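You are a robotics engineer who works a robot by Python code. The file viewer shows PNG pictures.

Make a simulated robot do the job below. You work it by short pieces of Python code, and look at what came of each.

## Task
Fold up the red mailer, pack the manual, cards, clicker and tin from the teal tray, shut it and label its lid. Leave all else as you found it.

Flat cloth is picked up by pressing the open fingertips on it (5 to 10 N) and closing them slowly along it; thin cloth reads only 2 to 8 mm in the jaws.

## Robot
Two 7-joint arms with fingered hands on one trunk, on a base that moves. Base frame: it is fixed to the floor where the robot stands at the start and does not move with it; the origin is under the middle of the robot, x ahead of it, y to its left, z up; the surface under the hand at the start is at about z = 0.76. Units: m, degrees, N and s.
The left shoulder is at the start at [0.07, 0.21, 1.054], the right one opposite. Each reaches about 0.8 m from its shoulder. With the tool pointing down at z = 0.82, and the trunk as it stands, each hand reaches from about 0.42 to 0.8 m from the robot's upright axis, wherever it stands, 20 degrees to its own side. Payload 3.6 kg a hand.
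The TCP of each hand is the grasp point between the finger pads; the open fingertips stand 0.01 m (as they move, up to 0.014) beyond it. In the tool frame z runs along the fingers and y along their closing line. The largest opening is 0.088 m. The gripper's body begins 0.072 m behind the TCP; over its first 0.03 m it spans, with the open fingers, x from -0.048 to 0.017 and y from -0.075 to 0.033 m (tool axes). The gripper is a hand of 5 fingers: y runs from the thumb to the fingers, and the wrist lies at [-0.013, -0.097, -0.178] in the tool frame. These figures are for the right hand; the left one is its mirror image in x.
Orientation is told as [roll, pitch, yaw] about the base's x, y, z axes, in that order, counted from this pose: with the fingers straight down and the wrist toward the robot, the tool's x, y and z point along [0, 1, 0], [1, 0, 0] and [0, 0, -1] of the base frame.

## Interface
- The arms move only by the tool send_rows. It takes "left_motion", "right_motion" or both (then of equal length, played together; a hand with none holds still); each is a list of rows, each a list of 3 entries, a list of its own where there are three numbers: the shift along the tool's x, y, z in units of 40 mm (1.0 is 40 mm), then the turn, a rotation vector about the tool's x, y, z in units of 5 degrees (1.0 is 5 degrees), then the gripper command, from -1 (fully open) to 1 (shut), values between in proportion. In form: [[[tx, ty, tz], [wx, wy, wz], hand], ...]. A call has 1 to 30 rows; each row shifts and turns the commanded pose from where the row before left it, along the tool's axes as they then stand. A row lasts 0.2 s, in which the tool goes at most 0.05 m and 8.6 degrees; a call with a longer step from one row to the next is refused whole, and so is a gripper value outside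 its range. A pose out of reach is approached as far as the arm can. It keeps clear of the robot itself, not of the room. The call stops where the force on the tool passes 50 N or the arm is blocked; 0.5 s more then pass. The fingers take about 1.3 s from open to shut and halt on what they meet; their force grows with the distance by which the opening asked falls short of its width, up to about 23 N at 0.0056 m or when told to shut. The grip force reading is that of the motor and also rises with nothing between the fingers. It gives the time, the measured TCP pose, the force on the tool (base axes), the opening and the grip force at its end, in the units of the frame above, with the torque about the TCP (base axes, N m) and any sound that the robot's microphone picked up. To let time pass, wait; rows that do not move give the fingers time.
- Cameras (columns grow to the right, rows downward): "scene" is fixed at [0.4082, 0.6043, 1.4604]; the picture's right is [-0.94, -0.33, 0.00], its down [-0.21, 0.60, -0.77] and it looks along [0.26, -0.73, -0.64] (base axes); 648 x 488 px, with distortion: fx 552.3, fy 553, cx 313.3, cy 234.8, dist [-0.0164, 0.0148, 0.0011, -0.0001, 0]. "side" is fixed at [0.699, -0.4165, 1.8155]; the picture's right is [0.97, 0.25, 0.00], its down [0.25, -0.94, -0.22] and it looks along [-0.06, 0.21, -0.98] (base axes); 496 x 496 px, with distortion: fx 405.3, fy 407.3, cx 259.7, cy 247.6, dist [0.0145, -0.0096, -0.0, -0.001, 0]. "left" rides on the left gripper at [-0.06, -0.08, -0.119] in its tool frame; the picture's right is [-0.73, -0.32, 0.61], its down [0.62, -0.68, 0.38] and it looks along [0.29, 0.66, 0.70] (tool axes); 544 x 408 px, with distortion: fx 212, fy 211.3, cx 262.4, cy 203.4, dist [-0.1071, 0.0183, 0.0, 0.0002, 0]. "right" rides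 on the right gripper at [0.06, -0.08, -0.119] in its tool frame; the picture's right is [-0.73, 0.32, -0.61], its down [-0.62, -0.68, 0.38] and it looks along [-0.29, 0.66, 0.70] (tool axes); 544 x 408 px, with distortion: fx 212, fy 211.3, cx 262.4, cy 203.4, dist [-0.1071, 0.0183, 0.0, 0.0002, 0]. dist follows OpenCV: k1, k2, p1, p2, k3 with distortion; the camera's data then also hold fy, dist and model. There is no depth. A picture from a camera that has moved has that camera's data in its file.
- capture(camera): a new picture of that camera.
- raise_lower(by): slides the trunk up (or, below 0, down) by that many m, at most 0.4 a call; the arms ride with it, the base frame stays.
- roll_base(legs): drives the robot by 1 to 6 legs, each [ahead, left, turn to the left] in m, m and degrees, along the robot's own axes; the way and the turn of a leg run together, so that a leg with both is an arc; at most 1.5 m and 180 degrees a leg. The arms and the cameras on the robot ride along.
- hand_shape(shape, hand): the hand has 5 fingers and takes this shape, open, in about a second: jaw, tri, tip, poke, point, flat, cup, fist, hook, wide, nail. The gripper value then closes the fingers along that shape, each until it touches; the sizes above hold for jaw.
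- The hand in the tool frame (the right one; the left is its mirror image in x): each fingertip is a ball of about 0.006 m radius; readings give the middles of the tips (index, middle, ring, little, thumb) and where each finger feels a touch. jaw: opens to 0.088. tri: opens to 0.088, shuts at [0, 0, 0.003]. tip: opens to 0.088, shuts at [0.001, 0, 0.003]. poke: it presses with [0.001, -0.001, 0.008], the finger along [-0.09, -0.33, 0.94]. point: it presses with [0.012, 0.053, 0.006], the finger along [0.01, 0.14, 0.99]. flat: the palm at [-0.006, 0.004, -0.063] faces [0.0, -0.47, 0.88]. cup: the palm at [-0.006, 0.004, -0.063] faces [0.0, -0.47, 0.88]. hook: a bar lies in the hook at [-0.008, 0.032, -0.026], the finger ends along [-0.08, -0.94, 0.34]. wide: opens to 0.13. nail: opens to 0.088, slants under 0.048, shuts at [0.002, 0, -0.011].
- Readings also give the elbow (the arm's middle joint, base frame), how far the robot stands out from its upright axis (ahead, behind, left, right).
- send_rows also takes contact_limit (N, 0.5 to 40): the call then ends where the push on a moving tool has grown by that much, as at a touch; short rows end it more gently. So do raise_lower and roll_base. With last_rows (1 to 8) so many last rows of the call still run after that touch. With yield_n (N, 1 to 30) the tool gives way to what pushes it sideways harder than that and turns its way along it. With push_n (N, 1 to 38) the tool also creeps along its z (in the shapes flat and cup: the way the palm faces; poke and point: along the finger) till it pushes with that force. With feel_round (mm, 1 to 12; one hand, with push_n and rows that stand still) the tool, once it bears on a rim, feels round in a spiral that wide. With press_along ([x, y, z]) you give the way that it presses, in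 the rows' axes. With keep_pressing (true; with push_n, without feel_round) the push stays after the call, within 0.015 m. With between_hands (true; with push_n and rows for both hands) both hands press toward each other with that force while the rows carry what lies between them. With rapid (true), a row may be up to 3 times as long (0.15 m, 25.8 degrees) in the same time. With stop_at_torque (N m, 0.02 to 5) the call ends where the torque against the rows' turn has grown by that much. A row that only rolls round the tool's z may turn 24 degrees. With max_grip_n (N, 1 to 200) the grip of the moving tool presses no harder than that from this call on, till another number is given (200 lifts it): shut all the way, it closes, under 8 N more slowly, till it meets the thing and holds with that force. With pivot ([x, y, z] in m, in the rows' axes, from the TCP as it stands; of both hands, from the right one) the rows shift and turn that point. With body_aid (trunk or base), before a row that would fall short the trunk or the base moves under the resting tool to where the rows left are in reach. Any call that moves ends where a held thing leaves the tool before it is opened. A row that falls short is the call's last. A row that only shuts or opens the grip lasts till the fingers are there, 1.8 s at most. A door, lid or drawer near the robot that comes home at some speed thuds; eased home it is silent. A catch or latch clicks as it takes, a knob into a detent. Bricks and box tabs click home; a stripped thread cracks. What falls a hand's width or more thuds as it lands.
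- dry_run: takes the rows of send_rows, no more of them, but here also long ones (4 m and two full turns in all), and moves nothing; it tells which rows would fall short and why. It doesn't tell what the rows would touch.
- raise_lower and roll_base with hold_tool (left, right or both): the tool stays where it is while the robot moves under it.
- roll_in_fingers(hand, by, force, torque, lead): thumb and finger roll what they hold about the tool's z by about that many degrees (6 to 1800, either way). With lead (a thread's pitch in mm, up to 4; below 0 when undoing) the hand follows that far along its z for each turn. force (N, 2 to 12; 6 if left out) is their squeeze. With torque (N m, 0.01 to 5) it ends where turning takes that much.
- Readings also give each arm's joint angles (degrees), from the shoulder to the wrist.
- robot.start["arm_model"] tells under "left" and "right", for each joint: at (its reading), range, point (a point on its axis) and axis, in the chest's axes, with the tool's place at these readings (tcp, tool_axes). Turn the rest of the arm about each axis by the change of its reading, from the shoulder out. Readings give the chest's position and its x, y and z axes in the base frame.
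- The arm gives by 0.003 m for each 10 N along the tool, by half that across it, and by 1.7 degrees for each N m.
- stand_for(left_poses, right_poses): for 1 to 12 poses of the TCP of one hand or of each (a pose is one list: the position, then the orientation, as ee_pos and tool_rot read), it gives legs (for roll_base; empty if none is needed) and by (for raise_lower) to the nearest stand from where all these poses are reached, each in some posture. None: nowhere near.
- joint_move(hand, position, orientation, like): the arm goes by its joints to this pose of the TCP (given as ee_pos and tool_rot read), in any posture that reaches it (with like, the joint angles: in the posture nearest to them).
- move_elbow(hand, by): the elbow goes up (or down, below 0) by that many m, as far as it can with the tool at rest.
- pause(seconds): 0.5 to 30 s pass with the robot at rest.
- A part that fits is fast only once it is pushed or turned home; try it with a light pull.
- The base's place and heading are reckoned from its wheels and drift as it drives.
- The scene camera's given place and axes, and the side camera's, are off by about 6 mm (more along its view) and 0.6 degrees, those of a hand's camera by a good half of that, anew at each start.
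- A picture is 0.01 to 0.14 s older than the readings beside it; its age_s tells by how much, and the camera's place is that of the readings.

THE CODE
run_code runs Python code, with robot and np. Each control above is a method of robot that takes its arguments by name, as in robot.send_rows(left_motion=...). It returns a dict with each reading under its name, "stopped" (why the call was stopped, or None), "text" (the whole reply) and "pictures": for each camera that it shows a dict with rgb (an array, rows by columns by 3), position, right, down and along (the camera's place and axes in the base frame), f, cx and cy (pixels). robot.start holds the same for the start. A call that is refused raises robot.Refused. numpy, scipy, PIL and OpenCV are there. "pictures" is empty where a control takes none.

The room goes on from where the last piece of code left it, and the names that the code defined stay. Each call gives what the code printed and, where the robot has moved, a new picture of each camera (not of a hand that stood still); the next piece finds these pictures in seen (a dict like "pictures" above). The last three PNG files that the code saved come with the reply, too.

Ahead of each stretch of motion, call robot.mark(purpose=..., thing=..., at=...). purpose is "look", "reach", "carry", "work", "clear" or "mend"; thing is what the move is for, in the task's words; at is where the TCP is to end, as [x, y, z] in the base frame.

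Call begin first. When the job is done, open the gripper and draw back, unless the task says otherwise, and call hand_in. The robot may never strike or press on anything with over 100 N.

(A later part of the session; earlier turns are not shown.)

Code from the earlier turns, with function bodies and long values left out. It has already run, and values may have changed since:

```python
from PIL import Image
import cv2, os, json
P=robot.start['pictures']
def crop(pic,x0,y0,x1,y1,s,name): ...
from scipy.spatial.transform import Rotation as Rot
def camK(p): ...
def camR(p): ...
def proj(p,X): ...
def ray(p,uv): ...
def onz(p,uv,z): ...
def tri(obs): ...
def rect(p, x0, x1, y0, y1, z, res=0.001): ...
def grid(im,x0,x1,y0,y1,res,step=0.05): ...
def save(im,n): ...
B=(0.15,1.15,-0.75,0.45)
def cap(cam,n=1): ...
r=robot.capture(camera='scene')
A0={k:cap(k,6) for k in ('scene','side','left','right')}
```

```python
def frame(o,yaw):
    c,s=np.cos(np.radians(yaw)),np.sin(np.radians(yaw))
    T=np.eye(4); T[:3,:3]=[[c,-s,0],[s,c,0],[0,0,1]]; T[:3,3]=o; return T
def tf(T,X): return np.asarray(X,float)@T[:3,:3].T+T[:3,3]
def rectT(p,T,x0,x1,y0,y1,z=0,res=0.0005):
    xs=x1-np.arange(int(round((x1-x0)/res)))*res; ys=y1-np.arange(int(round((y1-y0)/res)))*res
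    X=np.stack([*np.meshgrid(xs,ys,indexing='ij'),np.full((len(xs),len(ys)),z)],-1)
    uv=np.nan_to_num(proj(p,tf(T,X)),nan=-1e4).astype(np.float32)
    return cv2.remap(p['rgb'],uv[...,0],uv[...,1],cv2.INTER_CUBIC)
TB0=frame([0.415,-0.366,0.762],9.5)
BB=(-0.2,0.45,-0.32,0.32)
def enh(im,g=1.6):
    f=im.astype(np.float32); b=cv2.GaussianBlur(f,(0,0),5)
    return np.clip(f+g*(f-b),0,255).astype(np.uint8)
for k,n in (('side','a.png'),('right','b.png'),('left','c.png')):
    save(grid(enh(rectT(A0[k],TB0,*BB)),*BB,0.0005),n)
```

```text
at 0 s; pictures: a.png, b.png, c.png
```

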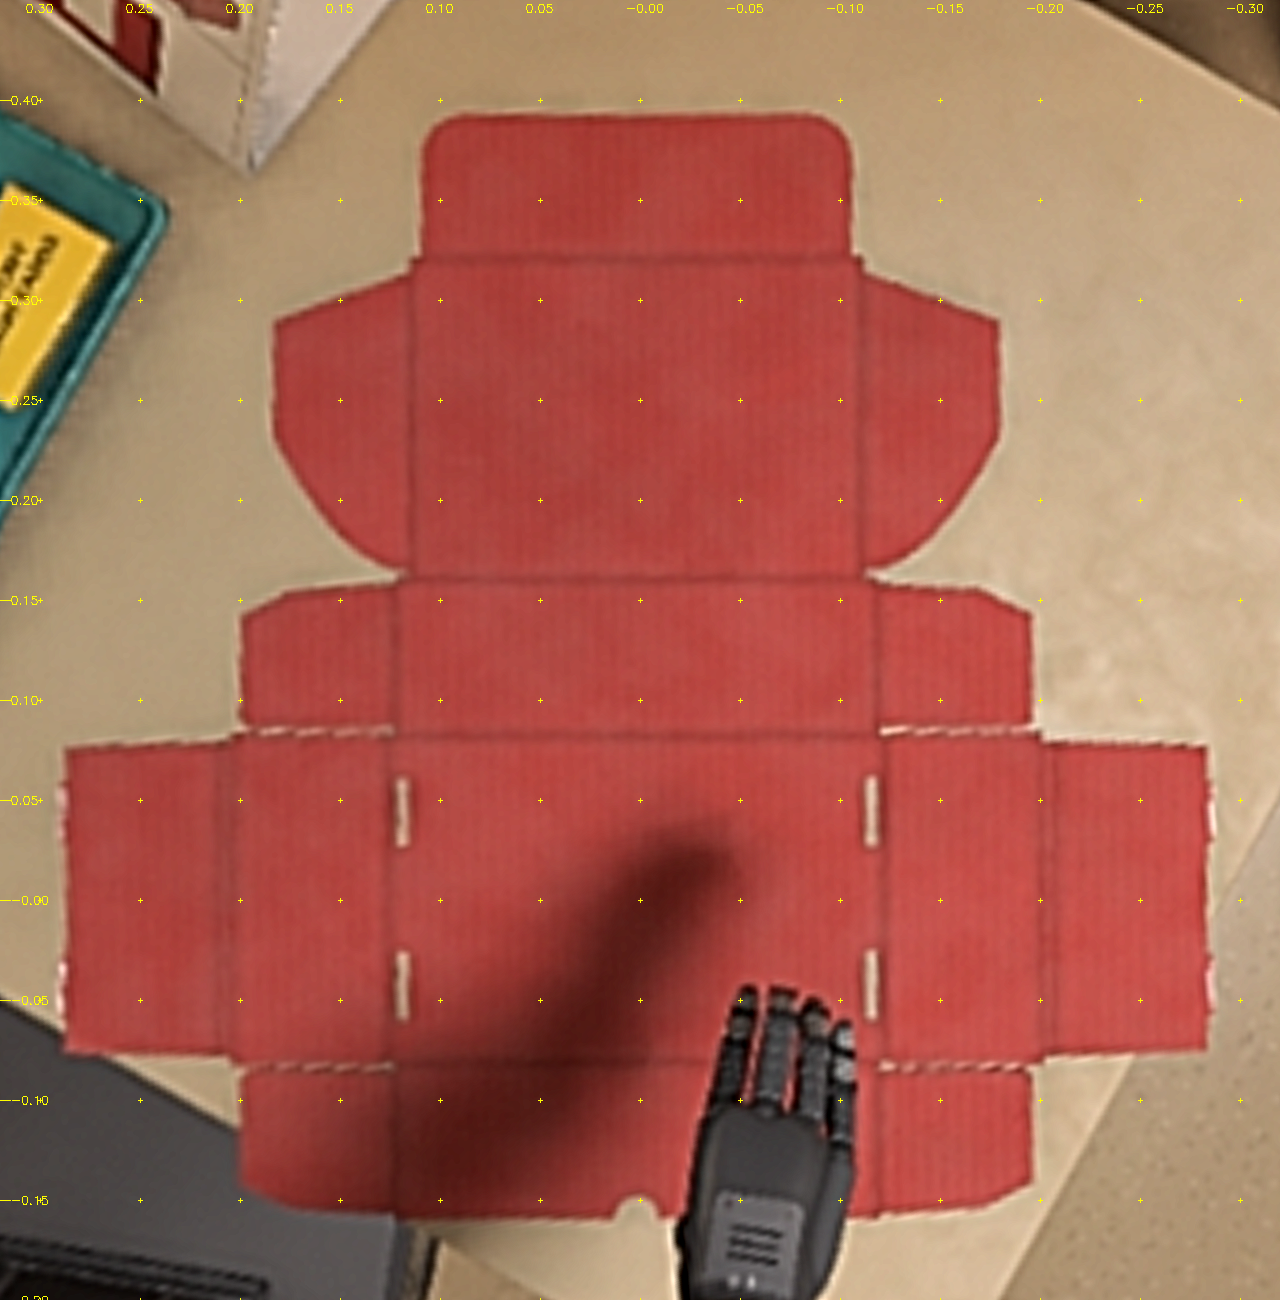

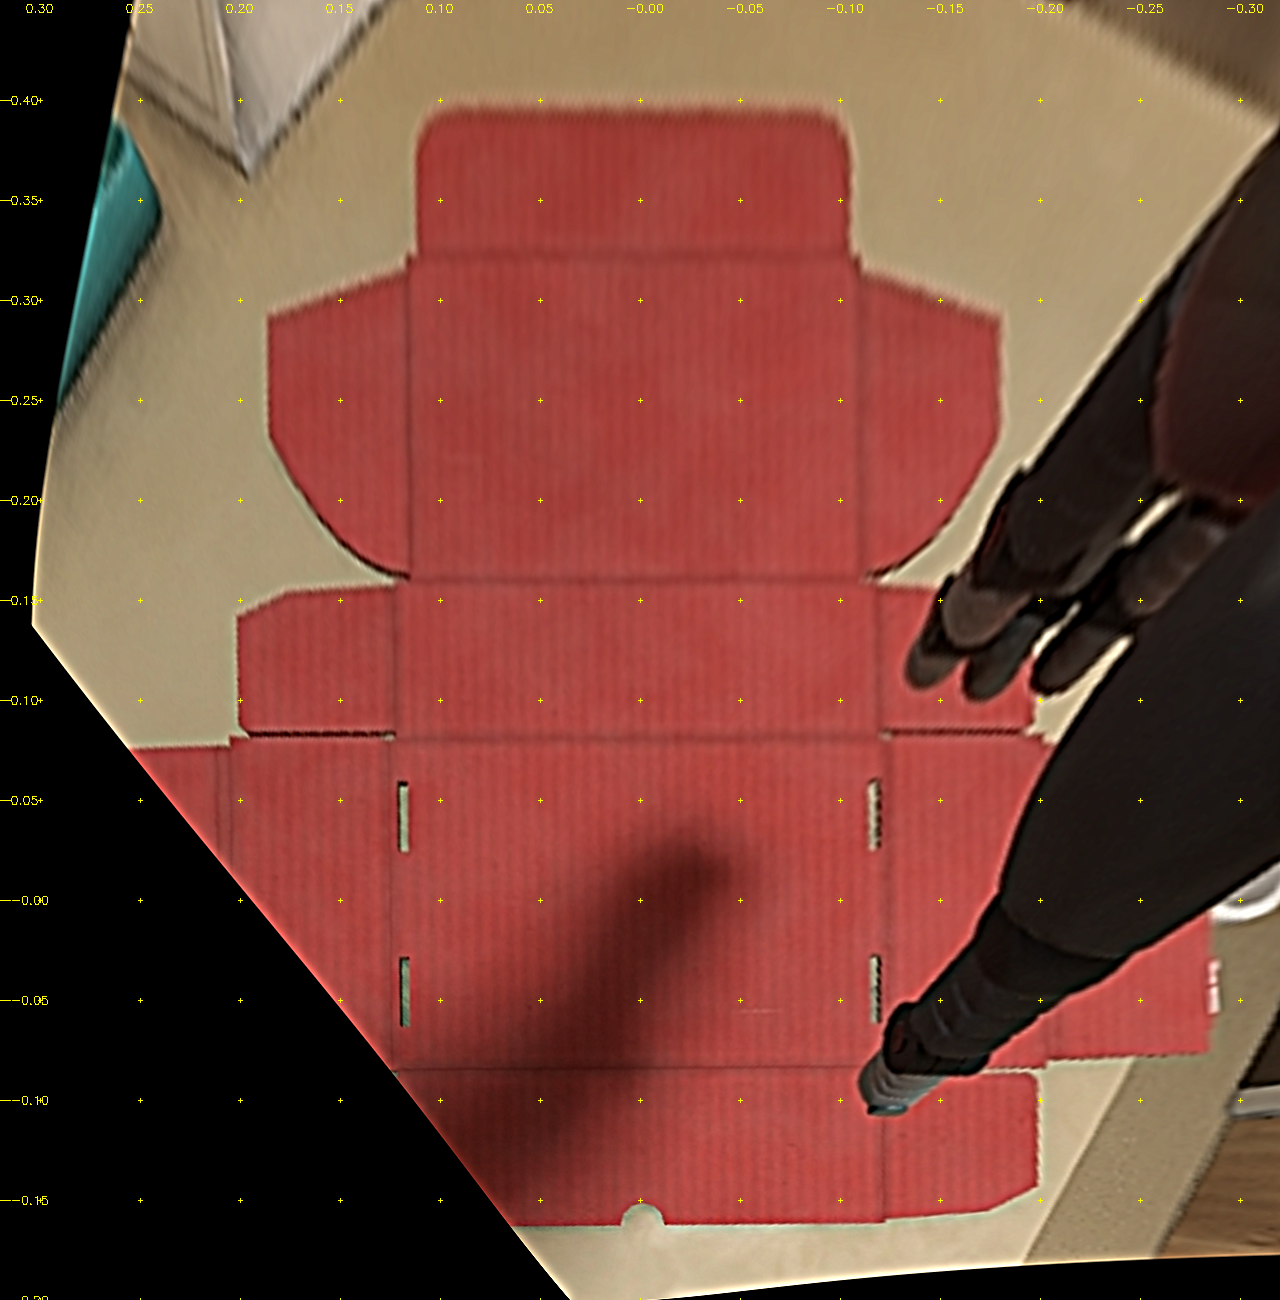

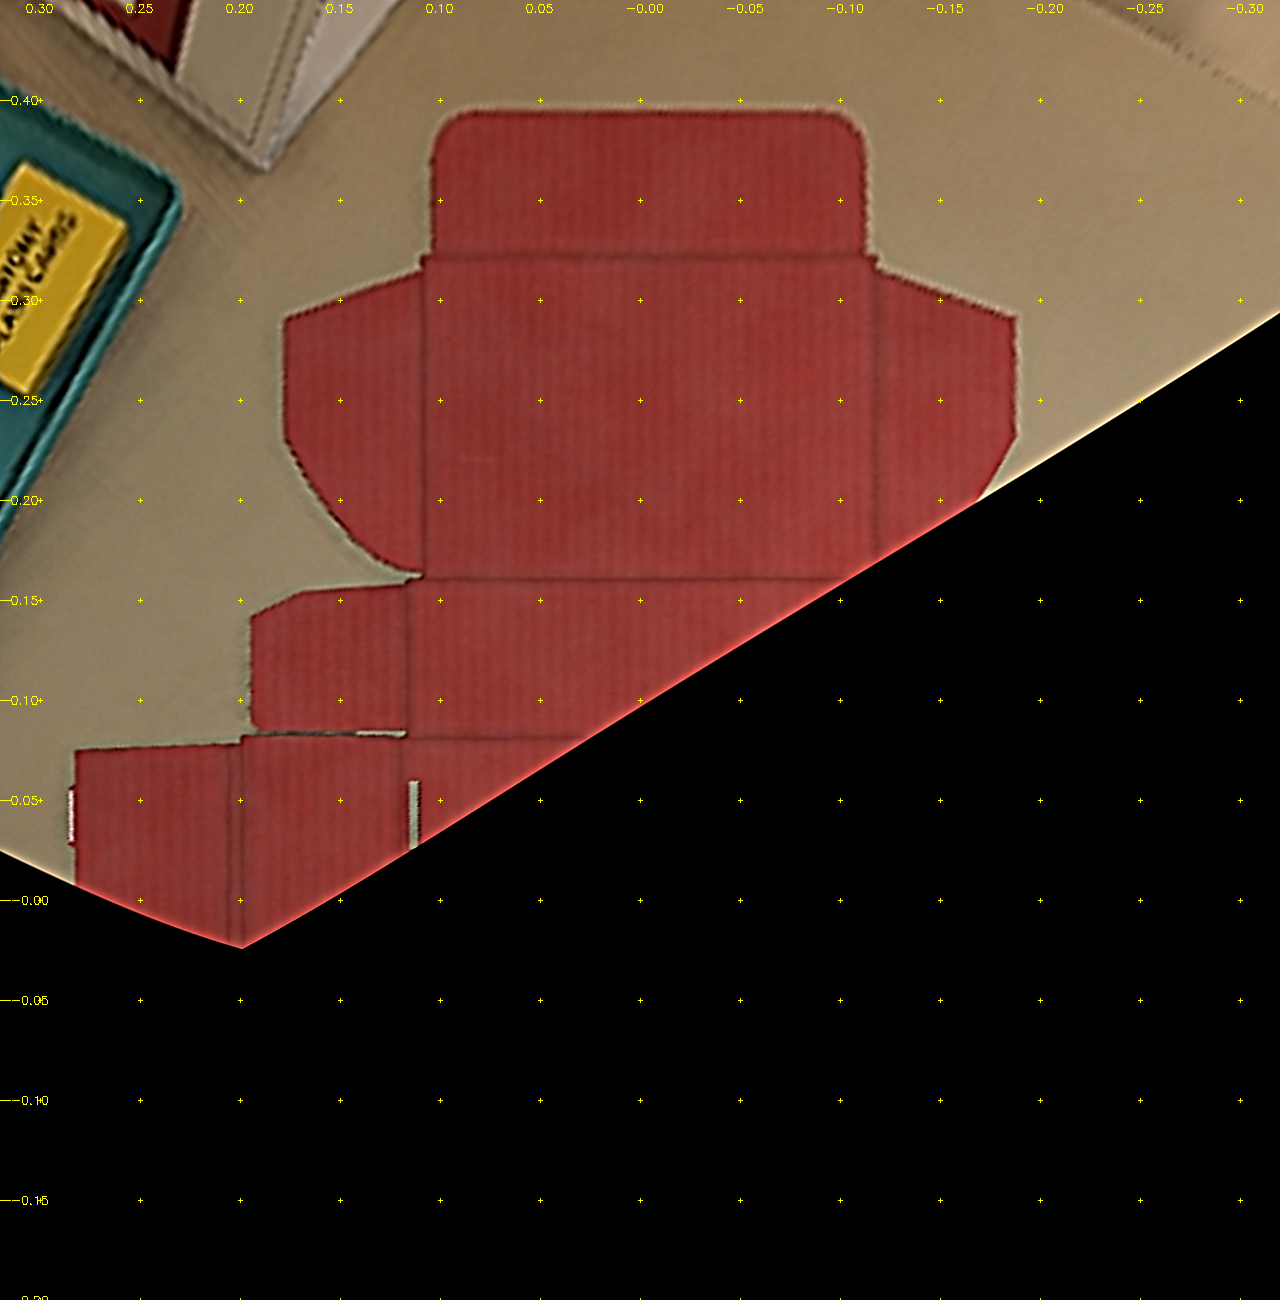

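```python
import time
Bf=(-1.2,1.2,-1.4,1.0)
im=rect(A0['side'],*Bf,0.0,0.002); save(grid(im,*Bf,0.002,0.2),'a.png')
Bt=(0.0,1.3,-1.0,0.55)
im=rect(A0['side'],*Bt,0.76,0.00125); save(grid(im,*Bt,0.00125,0.1),'b.png')
# card by homography
src=np.float32([[0+ 245/4,90+1090/4],[1075/4,90+635/4],[865/4,90+105/4]])
print(src)
crop(A0['scene'],140,200,280,310,8,'c.png')
```

```text
[[ 61.25 362.5 ]
 [268.75 248.75]
 [216.25 116.25]]
at 0 s; pictures: a.png, b.png, c.png
```

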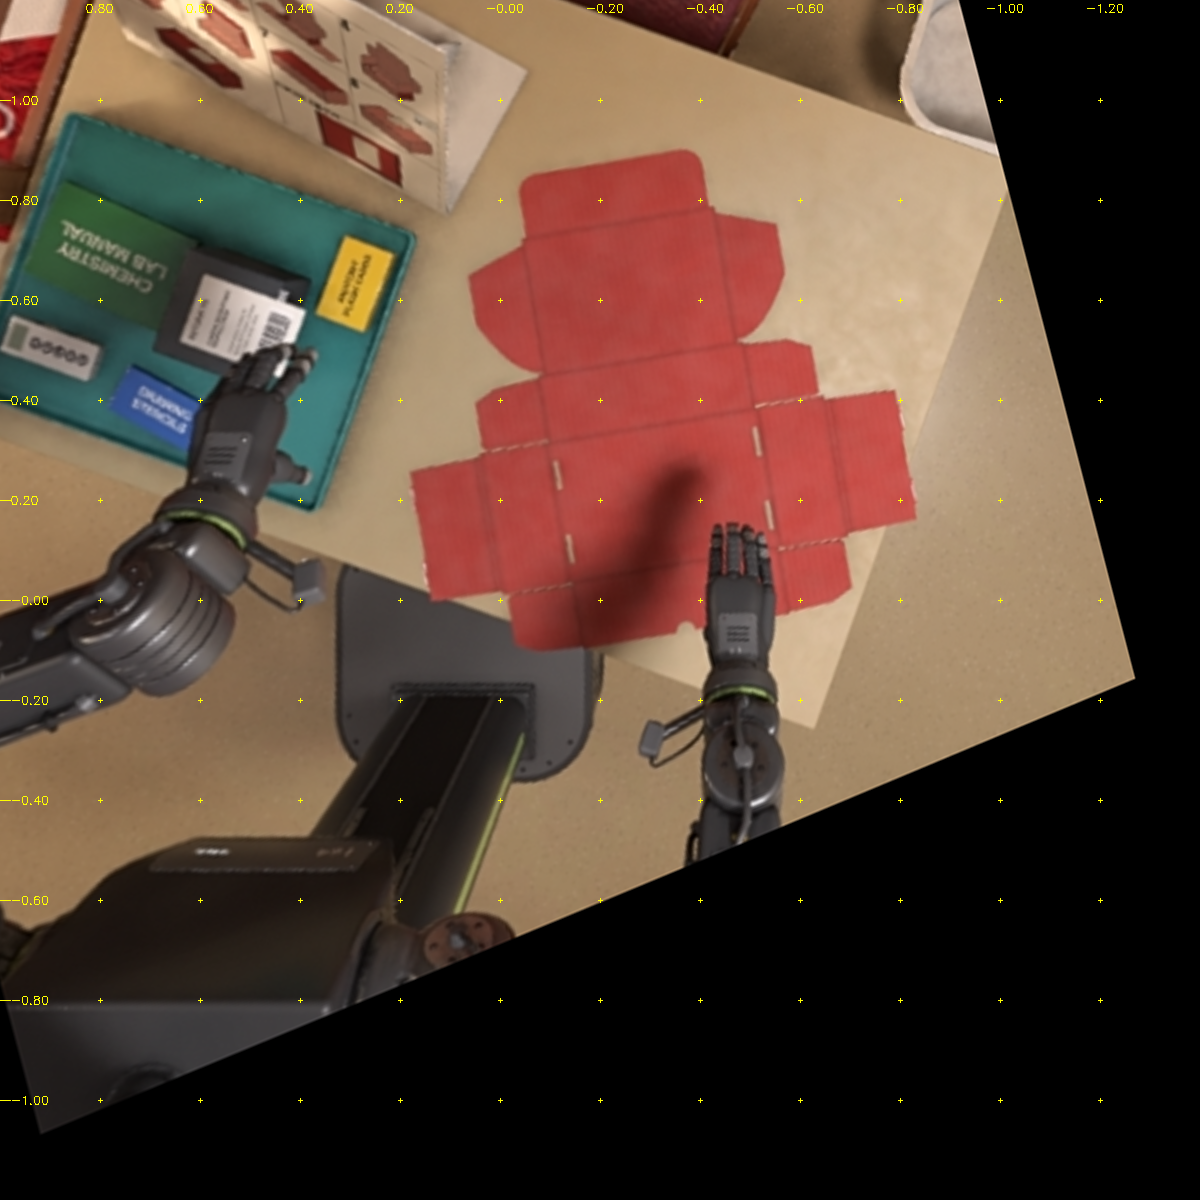

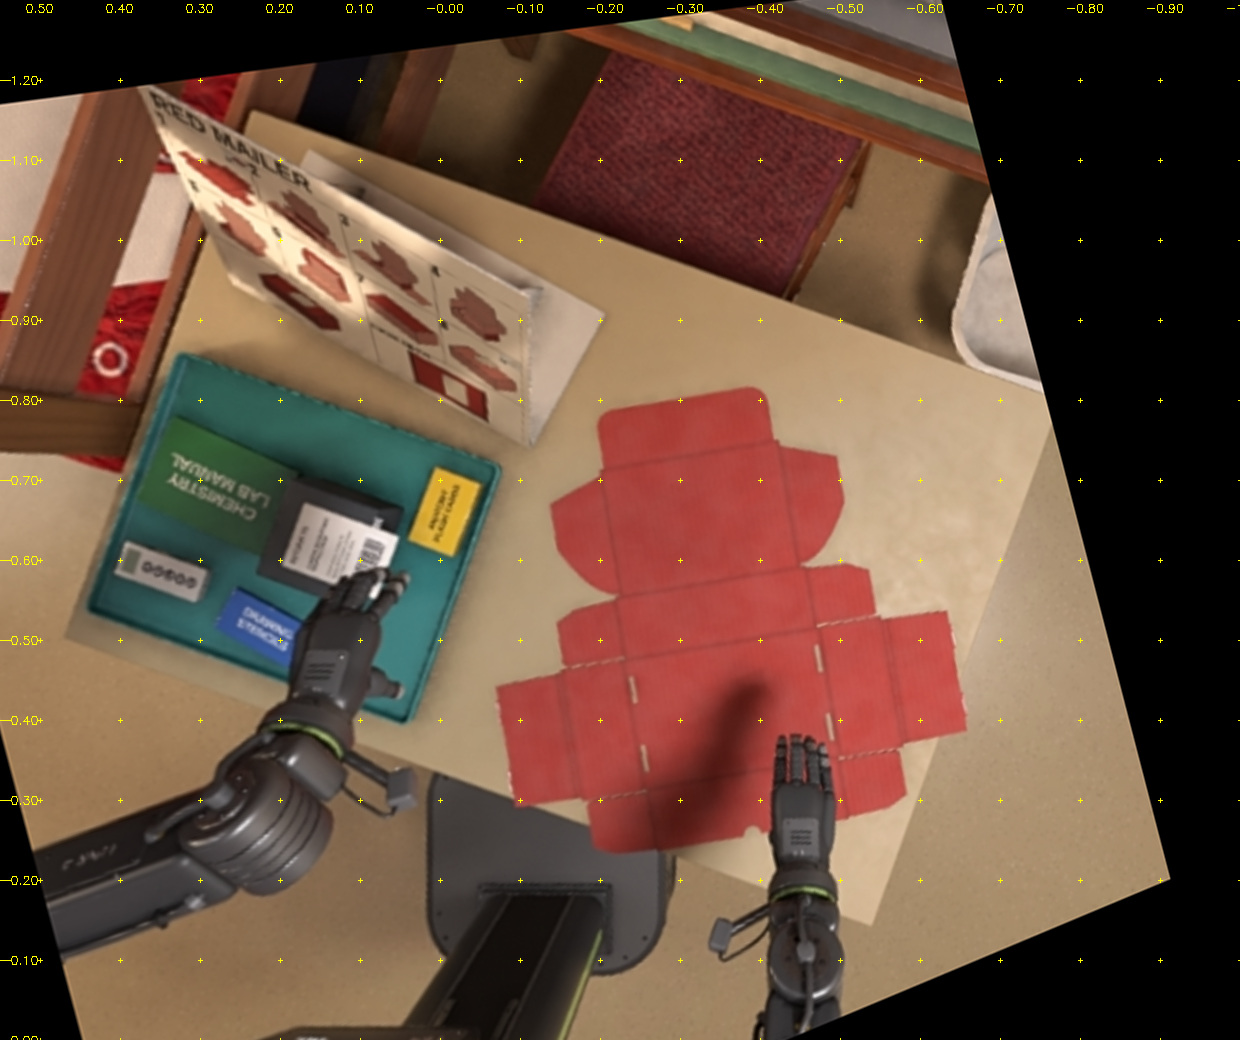

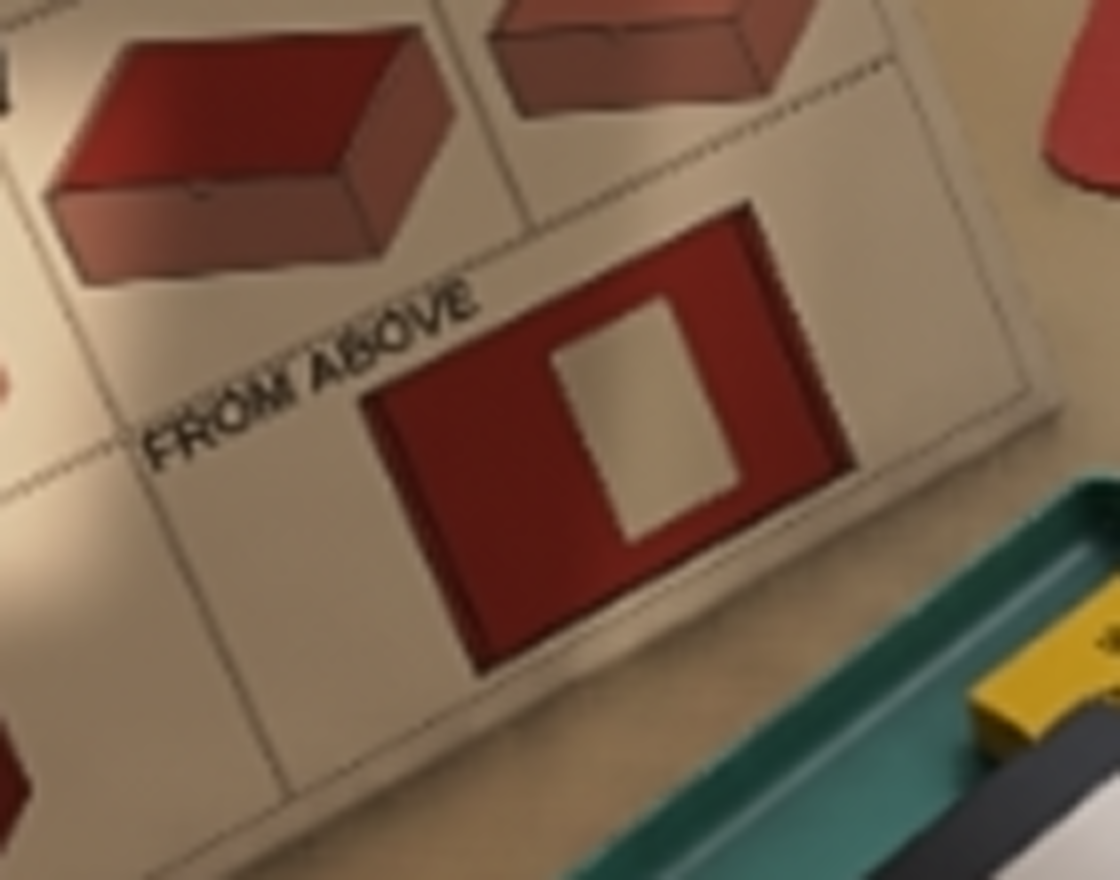

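```python
R0=np.array([[0,1,0],[1,0,0],[0,0,-1.]])
def rpy2R(r): return Rot.from_euler('xyz',r,degrees=True).as_matrix()@R0
def R2rpy(R): return Rot.from_matrix(R@R0.T).as_euler('xyz',degrees=True)
def mkT(p,R):
    T=np.eye(4); T[:3,:3]=R; T[:3,3]=p; return T
S=dict(robot.start)
def TT(h,s=None):
    s=s or S; return mkT(s[h+'_ee_pos'],rpy2R(s[h+'_tool_rot']))
def planeview(p,T,ax,a0,a1,b0,b1,c=0,res=0.0004):
    # ax=(i,j,k): columns run along axis i, rows along axis j, plane at k=c
    a=np.arange(a0,a1,res); b=np.arange(b0,b1,res)
    Bm,Am=np.meshgrid(b,a,indexing='ij'); X=np.zeros(Am.shape+(3,)); X[...,ax[0]]=Am; X[...,ax[1]]=Bm; X[...,ax[2]]=c
    uv=np.nan_to_num(proj(p,tf(T,X)),nan=-1e4).astype(np.float32)
    im=cv2.remap(p['rgb'],uv[...,0],uv[...,1],cv2.INTER_CUBIC)
    im=(255*(im/255.)**0.6).astype(np.uint8)
    for x in np.arange(np.ceil(a0/0.02)*0.02,a1,0.02):
        cv2.putText(im,'%.2f'%x,(int((x-a0)/res)-15,12),0,0.4,(255,255,0),1)
        for y in np.arange(np.ceil(b0/0.02)*0.02,b1,0.02):
            cv2.drawMarker(im,(int((x-a0)/res),int((y-b0)/res)),(255,255,0),cv2.MARKER_CROSS,4,1)
    for y in np.arange(np.ceil(b0/0.02)*0.02,b1,0.02): cv2.putText(im,'%.2f'%y,(2,int((y-b0)/res)+4),0,0.4,(255,255,0),1)
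    return im
save(planeview(A0['scene'],TT('right'),(1,2,0),-0.24,0.1,-0.3,0.04,0.005),'a.png')
def drawtips(p,h,s=None,im=None):
    s=s or S
    return proj(p,tf(TT(h,s),s[h+'_fingertips']))
def cropm(pic,x0,y0,x1,y1,s,pts=(),gam=0.7):
    im=cv2.resize(pic['rgb'][y0:y1,x0:x1],None,fx=s,fy=s,interpolation=cv2.INTER_CUBIC)
    im=(255*(im/255.)**gam).astype(np.uint8)
    for u in pts:
        if np.isfinite(u).all(): cv2.drawMarker(im,(int((u[0]-x0+.5)*s),int((u[1]-y0+.5)*s)),(0,255,0),cv2.MARKER_CROSS,8,1)
    return im
save(cropm(A0['scene'],310,60,430,160,9,drawtips(A0['scene'],'right')),'b.png')
a=cropm(A0['side'],190,90,290,180,7,drawtips(A0['side'],'left')); b=cropm(A0['side'],60,270,160,360,7,drawtips(A0['side'],'right'))
save(np.hstack([a,b]),'c.png')
```

```text
at 0 s; pictures: a.png, b.png, c.png
```

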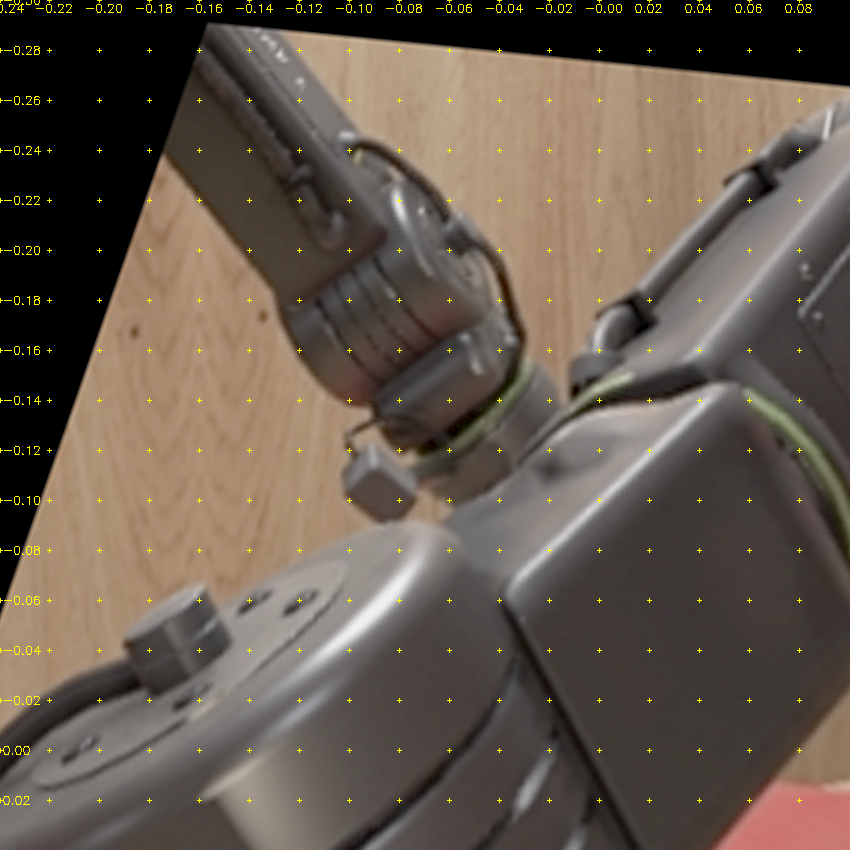

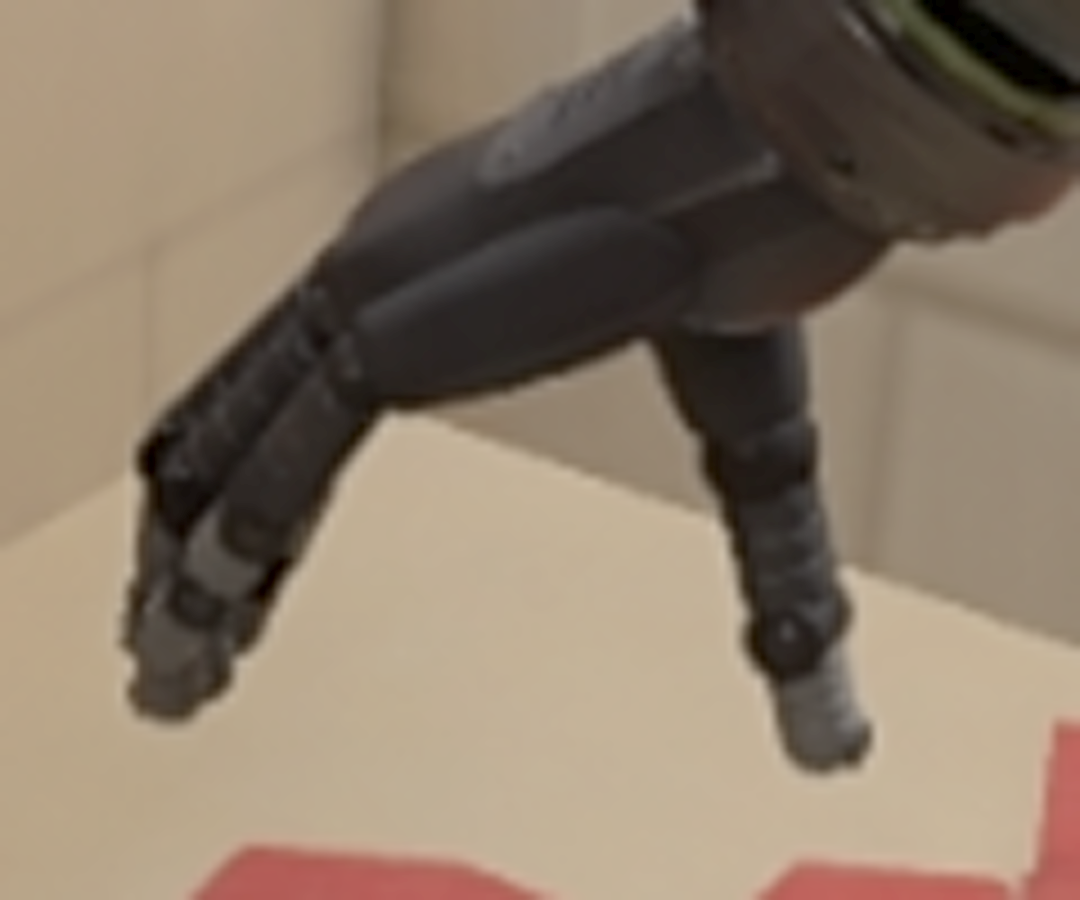

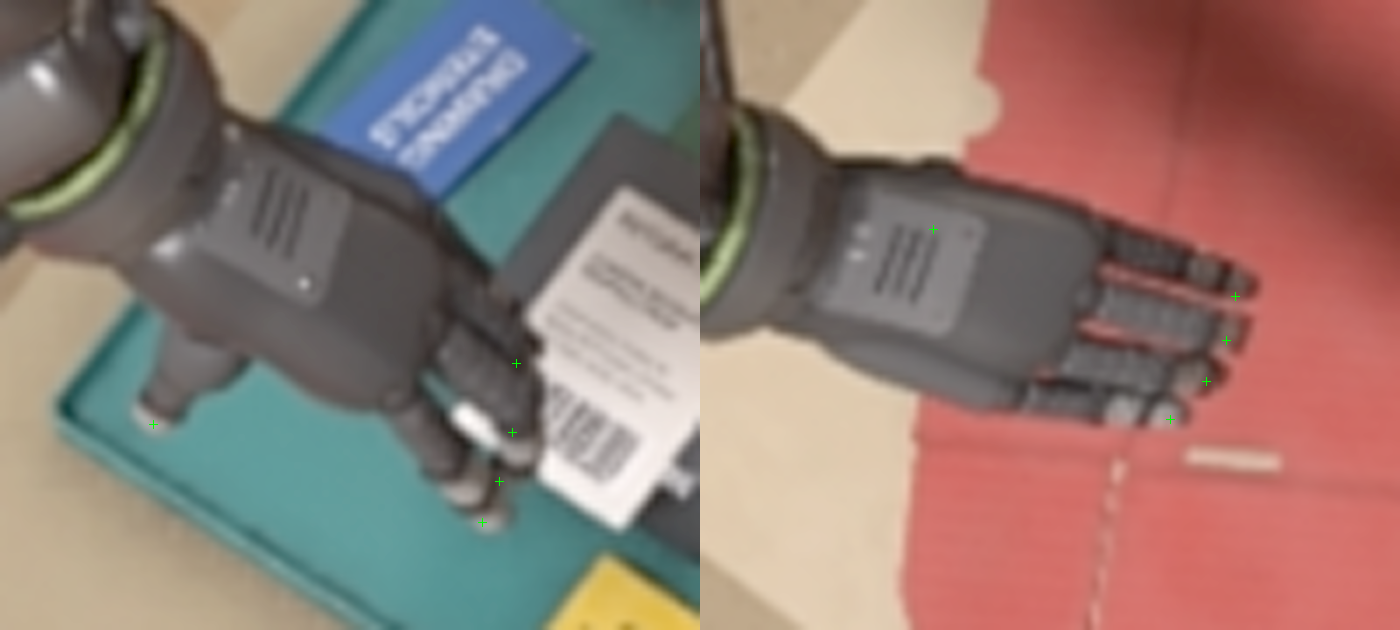

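```python
save(planeview(A0['scene'],TT('left'),(1,2,0),-0.2,0.1,-0.22,0.04,0.0,0.0003),'a.png')
save(grid(enh(rectT(A0['scene'],TB0,*BB)),*BB,0.0005),'b.png')
a=cropm(A0['right'],200,160,340,340,5,drawtips(A0['right'],'right')); b=cropm(A0['left'],190,160,330,340,5,drawtips(A0['left'],'left'))
save(np.hstack([a,b]),'c.png')
print(drawtips(A0['scene'],'left'))
```

```text
[[340.62865358 128.58677257]
 [336.81474521 133.96820559]
 [333.76971573 135.80107092]
 [332.76170985 130.63742923]
 [406.24775022 141.01285551]]
at 0 s; pictures: a.png, b.png, c.png
```

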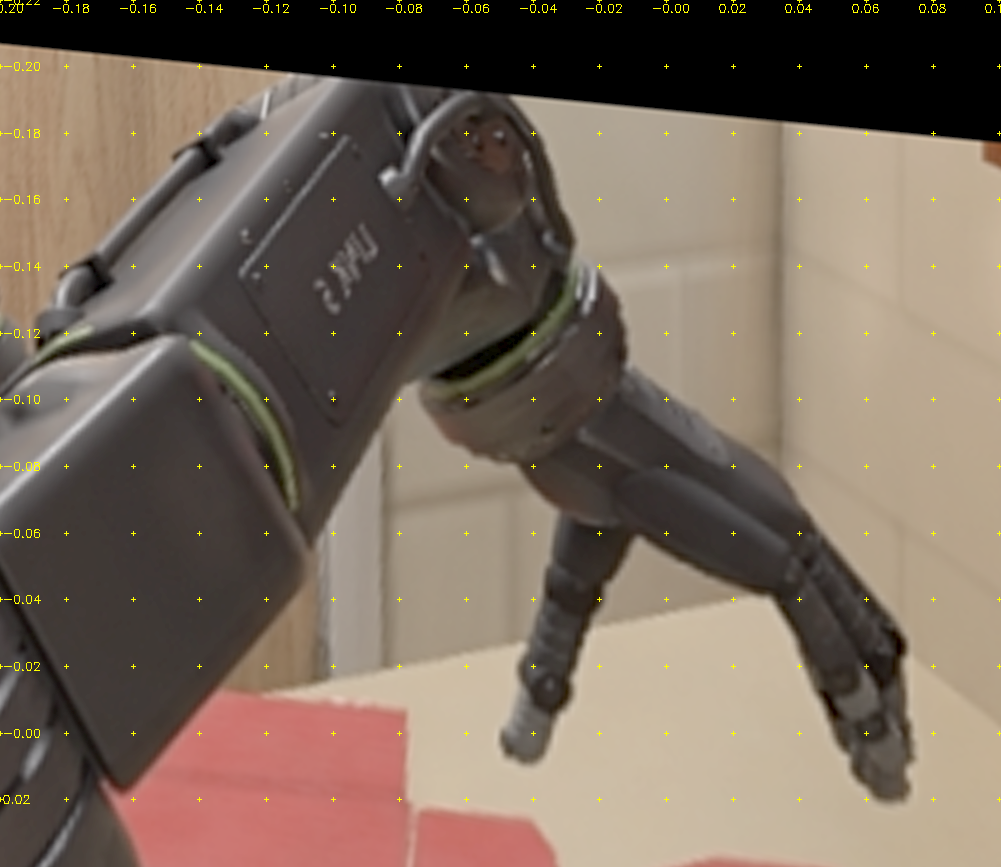

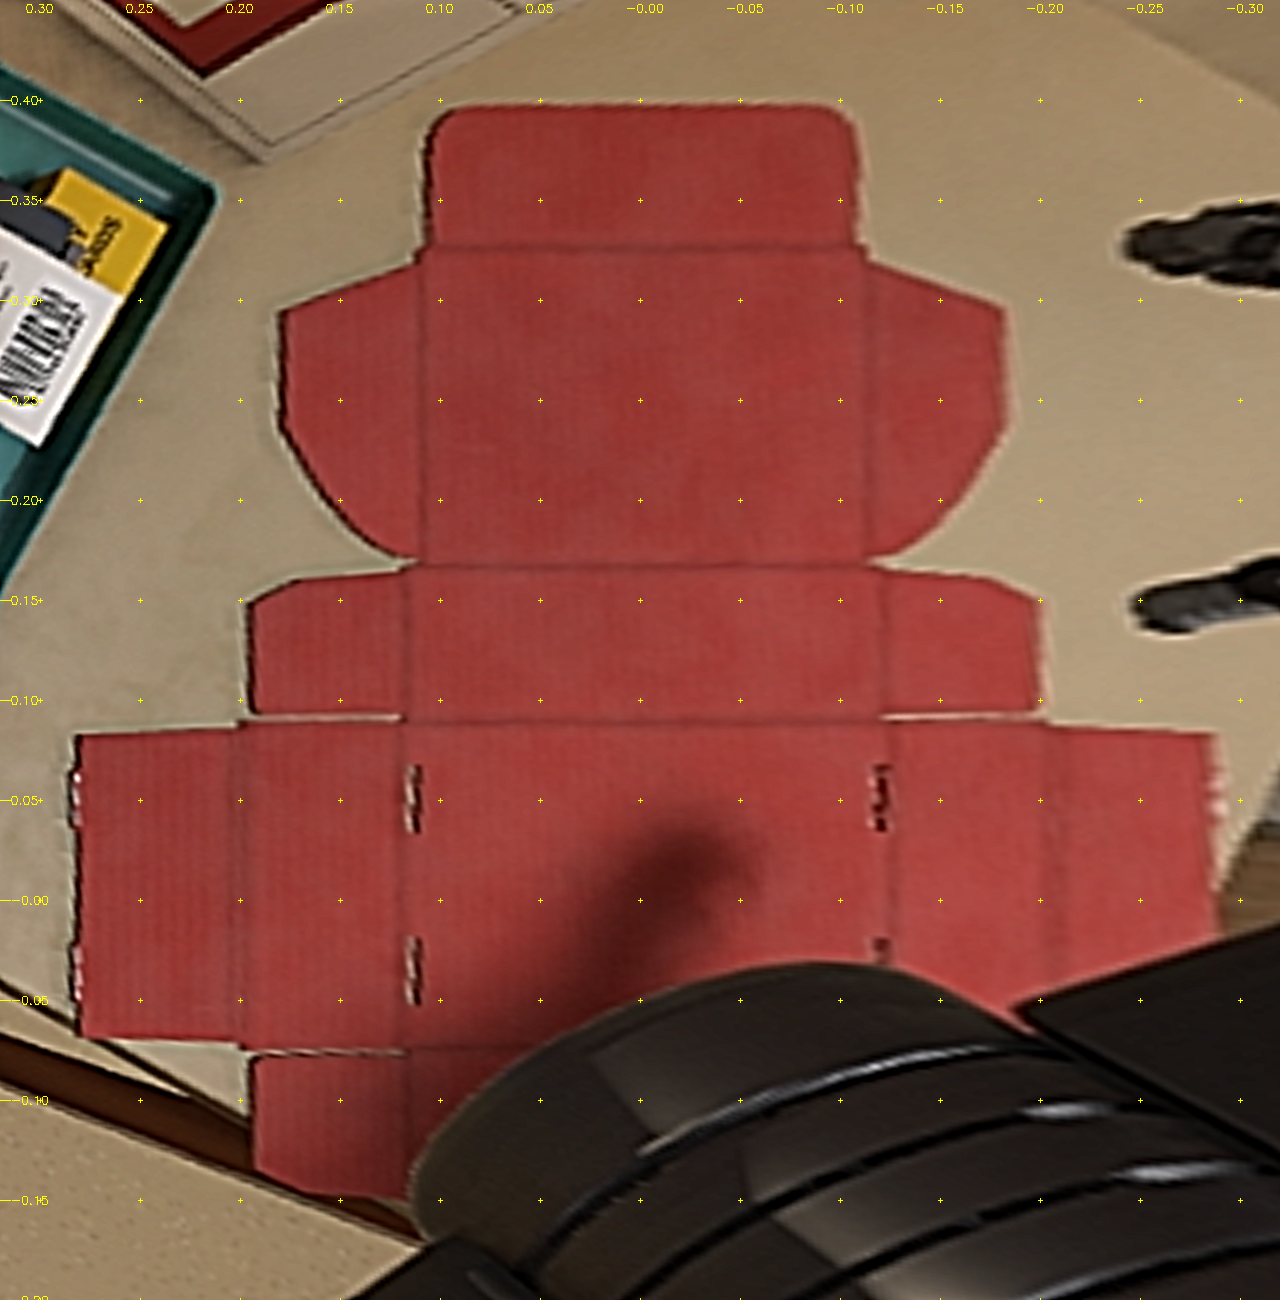

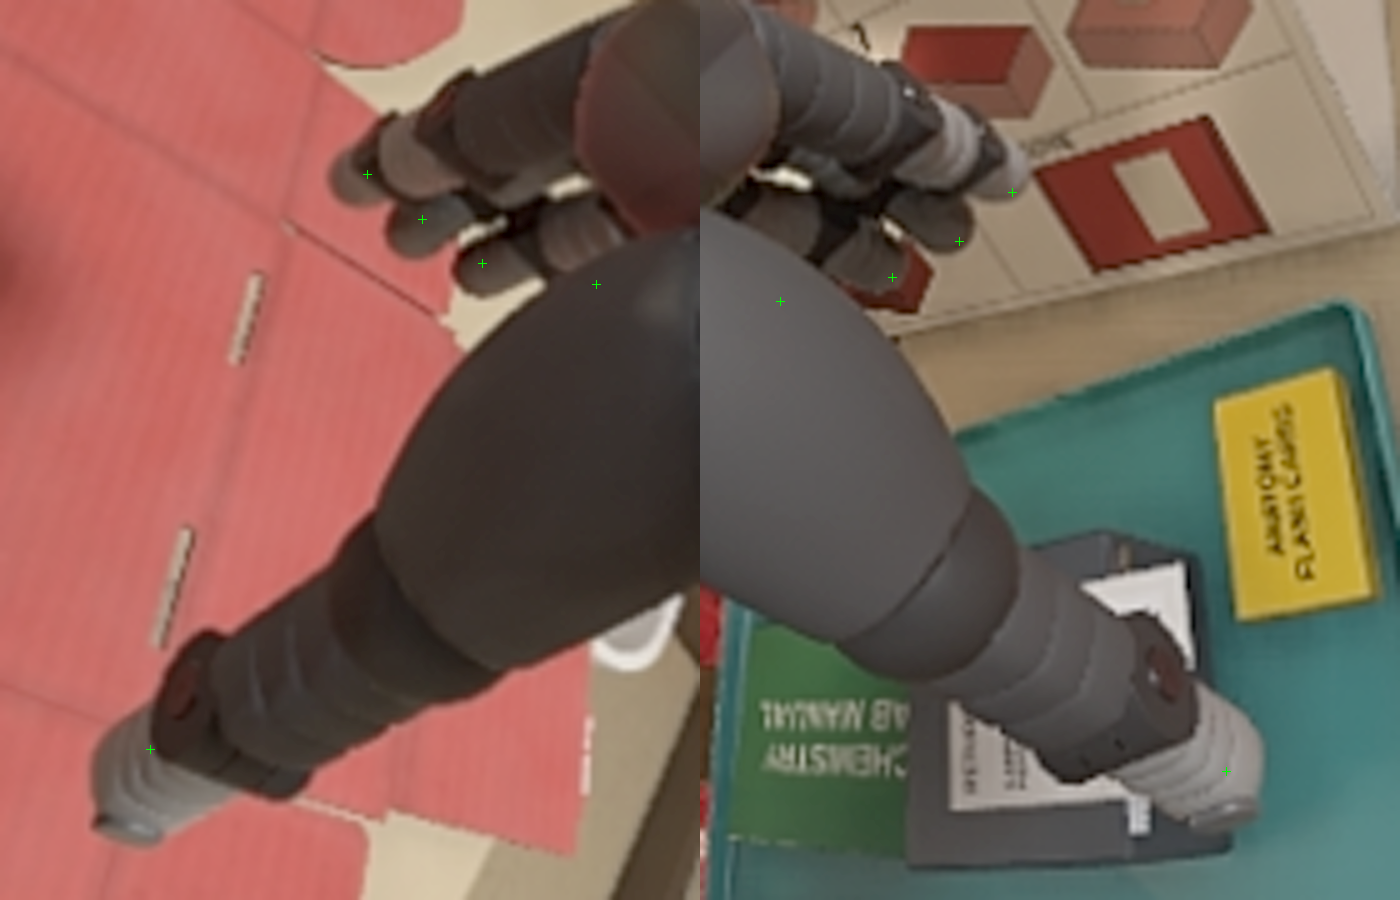

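```python
from scipy.optimize import least_squares
def rp(cam,c,r): return proj(A0[cam],tf(TB0,[0.45-r*0.0005,0.32-c*0.0005,0]))
# name: (param idx, sx, sy)
feat={'dust':(0.289,0.182),'lid':(0.321,0.1125),'ear':(0.143,0.198),'inn':(0.076,0.286),'slot':(0.043,0.117)}
fn=list(feat)
picks={'side':[('dust',1,1,274,323),('dust',1,-1,999,321),('lid',1,1,411,258),('lid',1,-1,862,257),('ear',1,1,241,618),('ear',1,-1,1032,614),('inn',1,1,65,748),('inn',1,-1,1207,746),('inn',-1,1,65,1052),('inn',-1,-1,1207,1049),('ear',-1,1,240,1182),('ear',-1,-1,1033,1182),('slot',1,1,402,812),('slot',-1,1,402,986),('slot',1,-1,871,811),('slot',-1,-1,871,985)],
'right':[('dust',1,1,268,316),('dust',1,-1,1002,317),('lid',1,1,407,256),('lid',1,-1,861,257),('ear',1,1,237,617),('inn',-1,-1,1209,1052),('ear',-1,-1,1039,1187),('slot',1,1,403,816),('slot',-1,1,404,991),('slot',1,-1,874,814),('slot',-1,-1,875,989)],
'left':[('dust',1,1,283,317),('dust',1,-1,1017,316),('lid',1,1,421,255),('lid',1,-1,878,256),('ear',1,1,251,617),('inn',1,1,75,750),('slot',1,1,413,814)],
'scene':[('dust',1,1,283,312),('dust',1,-1,1005,307),('lid',1,1,417,249),('lid',1,-1,868,246),('ear',1,1,251,605),('ear',1,-1,1040,599),('inn',1,1,80,736),('inn',1,-1,1216,734),('inn',-1,1,81,1036),('ear',-1,1,254,1168),('slot',1,1,414,798),('slot',-1,1,414,971),('slot',1,-1,881,798)]}
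tipW={h:tf(TT(h),S[h+'_fingertips']) for h in('left','right')}
tipobs=[('scene','left',4,(401.3,140.6)),('scene','left',2,(328.4,135.3)),('side','left',4,(212.4,148.4)),('side','left',0,(259.1,162.6)),('side','right',0,(136.6,309.9)),('side','right',1,(135.2,316.5)),
('right','right',0,(271.5,195.1)),('right','right',1,(282.7,204.9)),('right','right',2,(295.9,213.1)),('right','right',4,(228.1,313.1)),
('left','left',0,(249.5,193.9)),('left','left',1,(238.5,203.9)),('left','left',2,(225.1,212.3)),('left','left',4,(292.1,311.5))]
cams=['side','right','left','scene']
def corr(p,c):
    q=dict(p); R=camR(p); q['position']=p['position']+R.T@c[:3]
    Rn=Rot.from_rotvec(c[3:]).as_matrix()@R; q['right'],q['down'],q['along']=Rn; return q
def resid(x,verbose=False):
    C={k:corr(A0[k],x[6*i:6*i+6]) for i,k in enumerate(cams)}
    T=frame(x[24:27],x[27]); F=x[28:38].reshape(5,2); zs=dict(zip(fn,[x[38],x[39],x[40],x[41],0])); r=[]
    for k in cams:
        for n,sx,sy,c,rr in picks[k]:
            X=tf(T,[F[fn.index(n),0]*sx,F[fn.index(n),1]*sy,zs[n]]); e=proj(C[k],X)-rp(k,c,rr); r+=list(e/0.4)
            if verbose: print(k,n,sx,sy,e.round(2))
    for k,h,i,uv in tipobs:
        e=proj(C[k],tipW[h][i])-uv; r+=list(e/(0.7 if k in('side','scene') else 1.2))
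        if verbose: print(k,h,i,e.round(2))
    for i,k in enumerate(cams):
        s=1 if k in('side','scene') else 0.55
        r+=list(x[6*i:6*i+3]/(np.array([.004,.004,.007])*s))+list(x[6*i+3:6*i+6]/(np.radians(.45)*s))
    r+=list(x[38:42]/0.002)
    return np.array(r)
x0=np.r_[np.zeros(24),0.415,-0.366,0.762,9.5,np.ravel(list(feat.values())),0,0,0,0]
sol=least_squares(resid,x0,x_scale=np.r_[np.full(27,.001),.1,np.full(14,.001)])
x=sol.x; print(sol.cost); np.set_printoptions(precision=4,suppress=True,linewidth=160)
print(x[:24].reshape(4,6)); print(x[24:28],x[28:38],x[38:]); 
print(np.sqrt(np.diag(np.linalg.inv(sol.jac.T@sol.jac)))[24:])
CC={k:x[6*i:6*i+6] for i,k in enumerate(cams)}
TB=frame(x[24:27],x[27])
resid(x,True);
```

```text
17.58322137611542
[[-0.0009  0.0015  0.0019  0.0015  0.001   0.0017]
 [ 0.0003 -0.0012  0.0033  0.0041 -0.0031  0.0016]
 [ 0.0018  0.0025  0.003   0.0026 -0.0009  0.0009]
 [ 0.0058  0.0008 -0.006   0.0005 -0.0007 -0.0012]]
[ 0.4151 -0.3678  0.7624  9.6791] [0.2884 0.181  0.3195 0.1128 0.1414 0.1976 0.0752 0.2843 0.0433 0.1168] [ 0.0004 -0.0004  0.0002  0.0001]
[0.0006 0.0006 0.001  0.1036 0.0007 0.0005 0.0008 0.0004 0.0004 0.0005 0.0003 0.0007 0.0002 0.0003 0.0007 0.0007 0.0005 0.0006]
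side dust 1 1 [ 0.38 -0.21]
side dust 1 -1 [ 0.17 -0.03]
side lid 1 1 [-0.07 -0.24]
side lid 1 -1 [-0.19 -0.03]
side ear 1 1 [ 0.41 -0.18]
side ear 1 -1 [-0.17  0.07]
side inn 1 1 [-0.19  0.17]
side inn 1 -1 [-0.22 -0.18]
side inn -1 1 [0.19 0.27]
side inn -1 -1 [ 0.07 -0.07]
side ear -1 1 [-0.23  0.08]
side ear -1 -1 [0.05 0.02]
side slot 1 1 [-0.08  0.04]
side slot -1 1 [-0.02  0.09]
side slot 1 -1 [-0.12 -0.08]
side slot -1 -1 [-0.04 -0.03]
right dust 1 1 [-0.04  0.14]
right dust 1 -1 [-0.06  0.06]
right lid 1 1 [0.05 0.09]
right lid 1 -1 [0.34 0.3 ]
right ear 1 1 [ 0.03 -0.  ]
right inn -1 -1 [0.4 0.1]
right ear -1 -1 [-0.19 -0.56]
right slot 1 1 [-0.12 -0.08]
right slot -1 1 [-0.19  0.06]
right slot 1 -1 [-0.    0.19]
right slot -1 -1 [-0.04  0.08]
left dust 1 1 [0.25 0.06]
left dust 1 -1 [0.24 0.13]
left lid 1 1 [0.11 0.02]
left lid 1 -1 [-0.38  0.04]
left ear 1 1 [-0.5 -0.1]
left inn 1 1 [-0.02 -0.02]
left slot 1 1 [ 0.24 -0.17]
scene dust 1 1 [-0.28 -0.21]
scene dust 1 -1 [ 0.13 -0.16]
scene lid 1 1 [-0.1  -0.16]
scene lid 1 -1 [0.06 0.04]
scene ear 1 1 [-0.26 -0.17]
scene ear 1 -1 [ 0.31 -0.02]
scene inn 1 1 [0.2  0.16]
scene inn 1 -1 [-0.47  0.15]
scene inn -1 1 [0.22 0.07]
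scene ear -1 1 [-0.03 -0.1 ]
scene slot 1 1 [0.23 0.1 ]
scene slot -1 1 [ 0.13 -0.06]
scene slot 1 -1 [-0.26  0.14]
scene left 4 [-0.36  0.18]
scene left 2 [0.65 0.38]
side left 4 [-0.06  0.1 ]
side left 0 [0.31 0.02]
side right 0 [-0.07  0.61]
side right 1 [-0.04  0.26]
right right 0 [ 0.76 -0.24]
right right 1 [ 0.67 -0.92]
right right 2 [-0.35 -0.16]
right right 4 [-0.47  0.14]
left left 0 [0.04 0.59]
left left 1 [0.35 0.59]
left left 2 [ 0.07 -0.51]
left left 4 [-0.02  0.36]
at 0 s; pictures: none, as the robot has not moved
```

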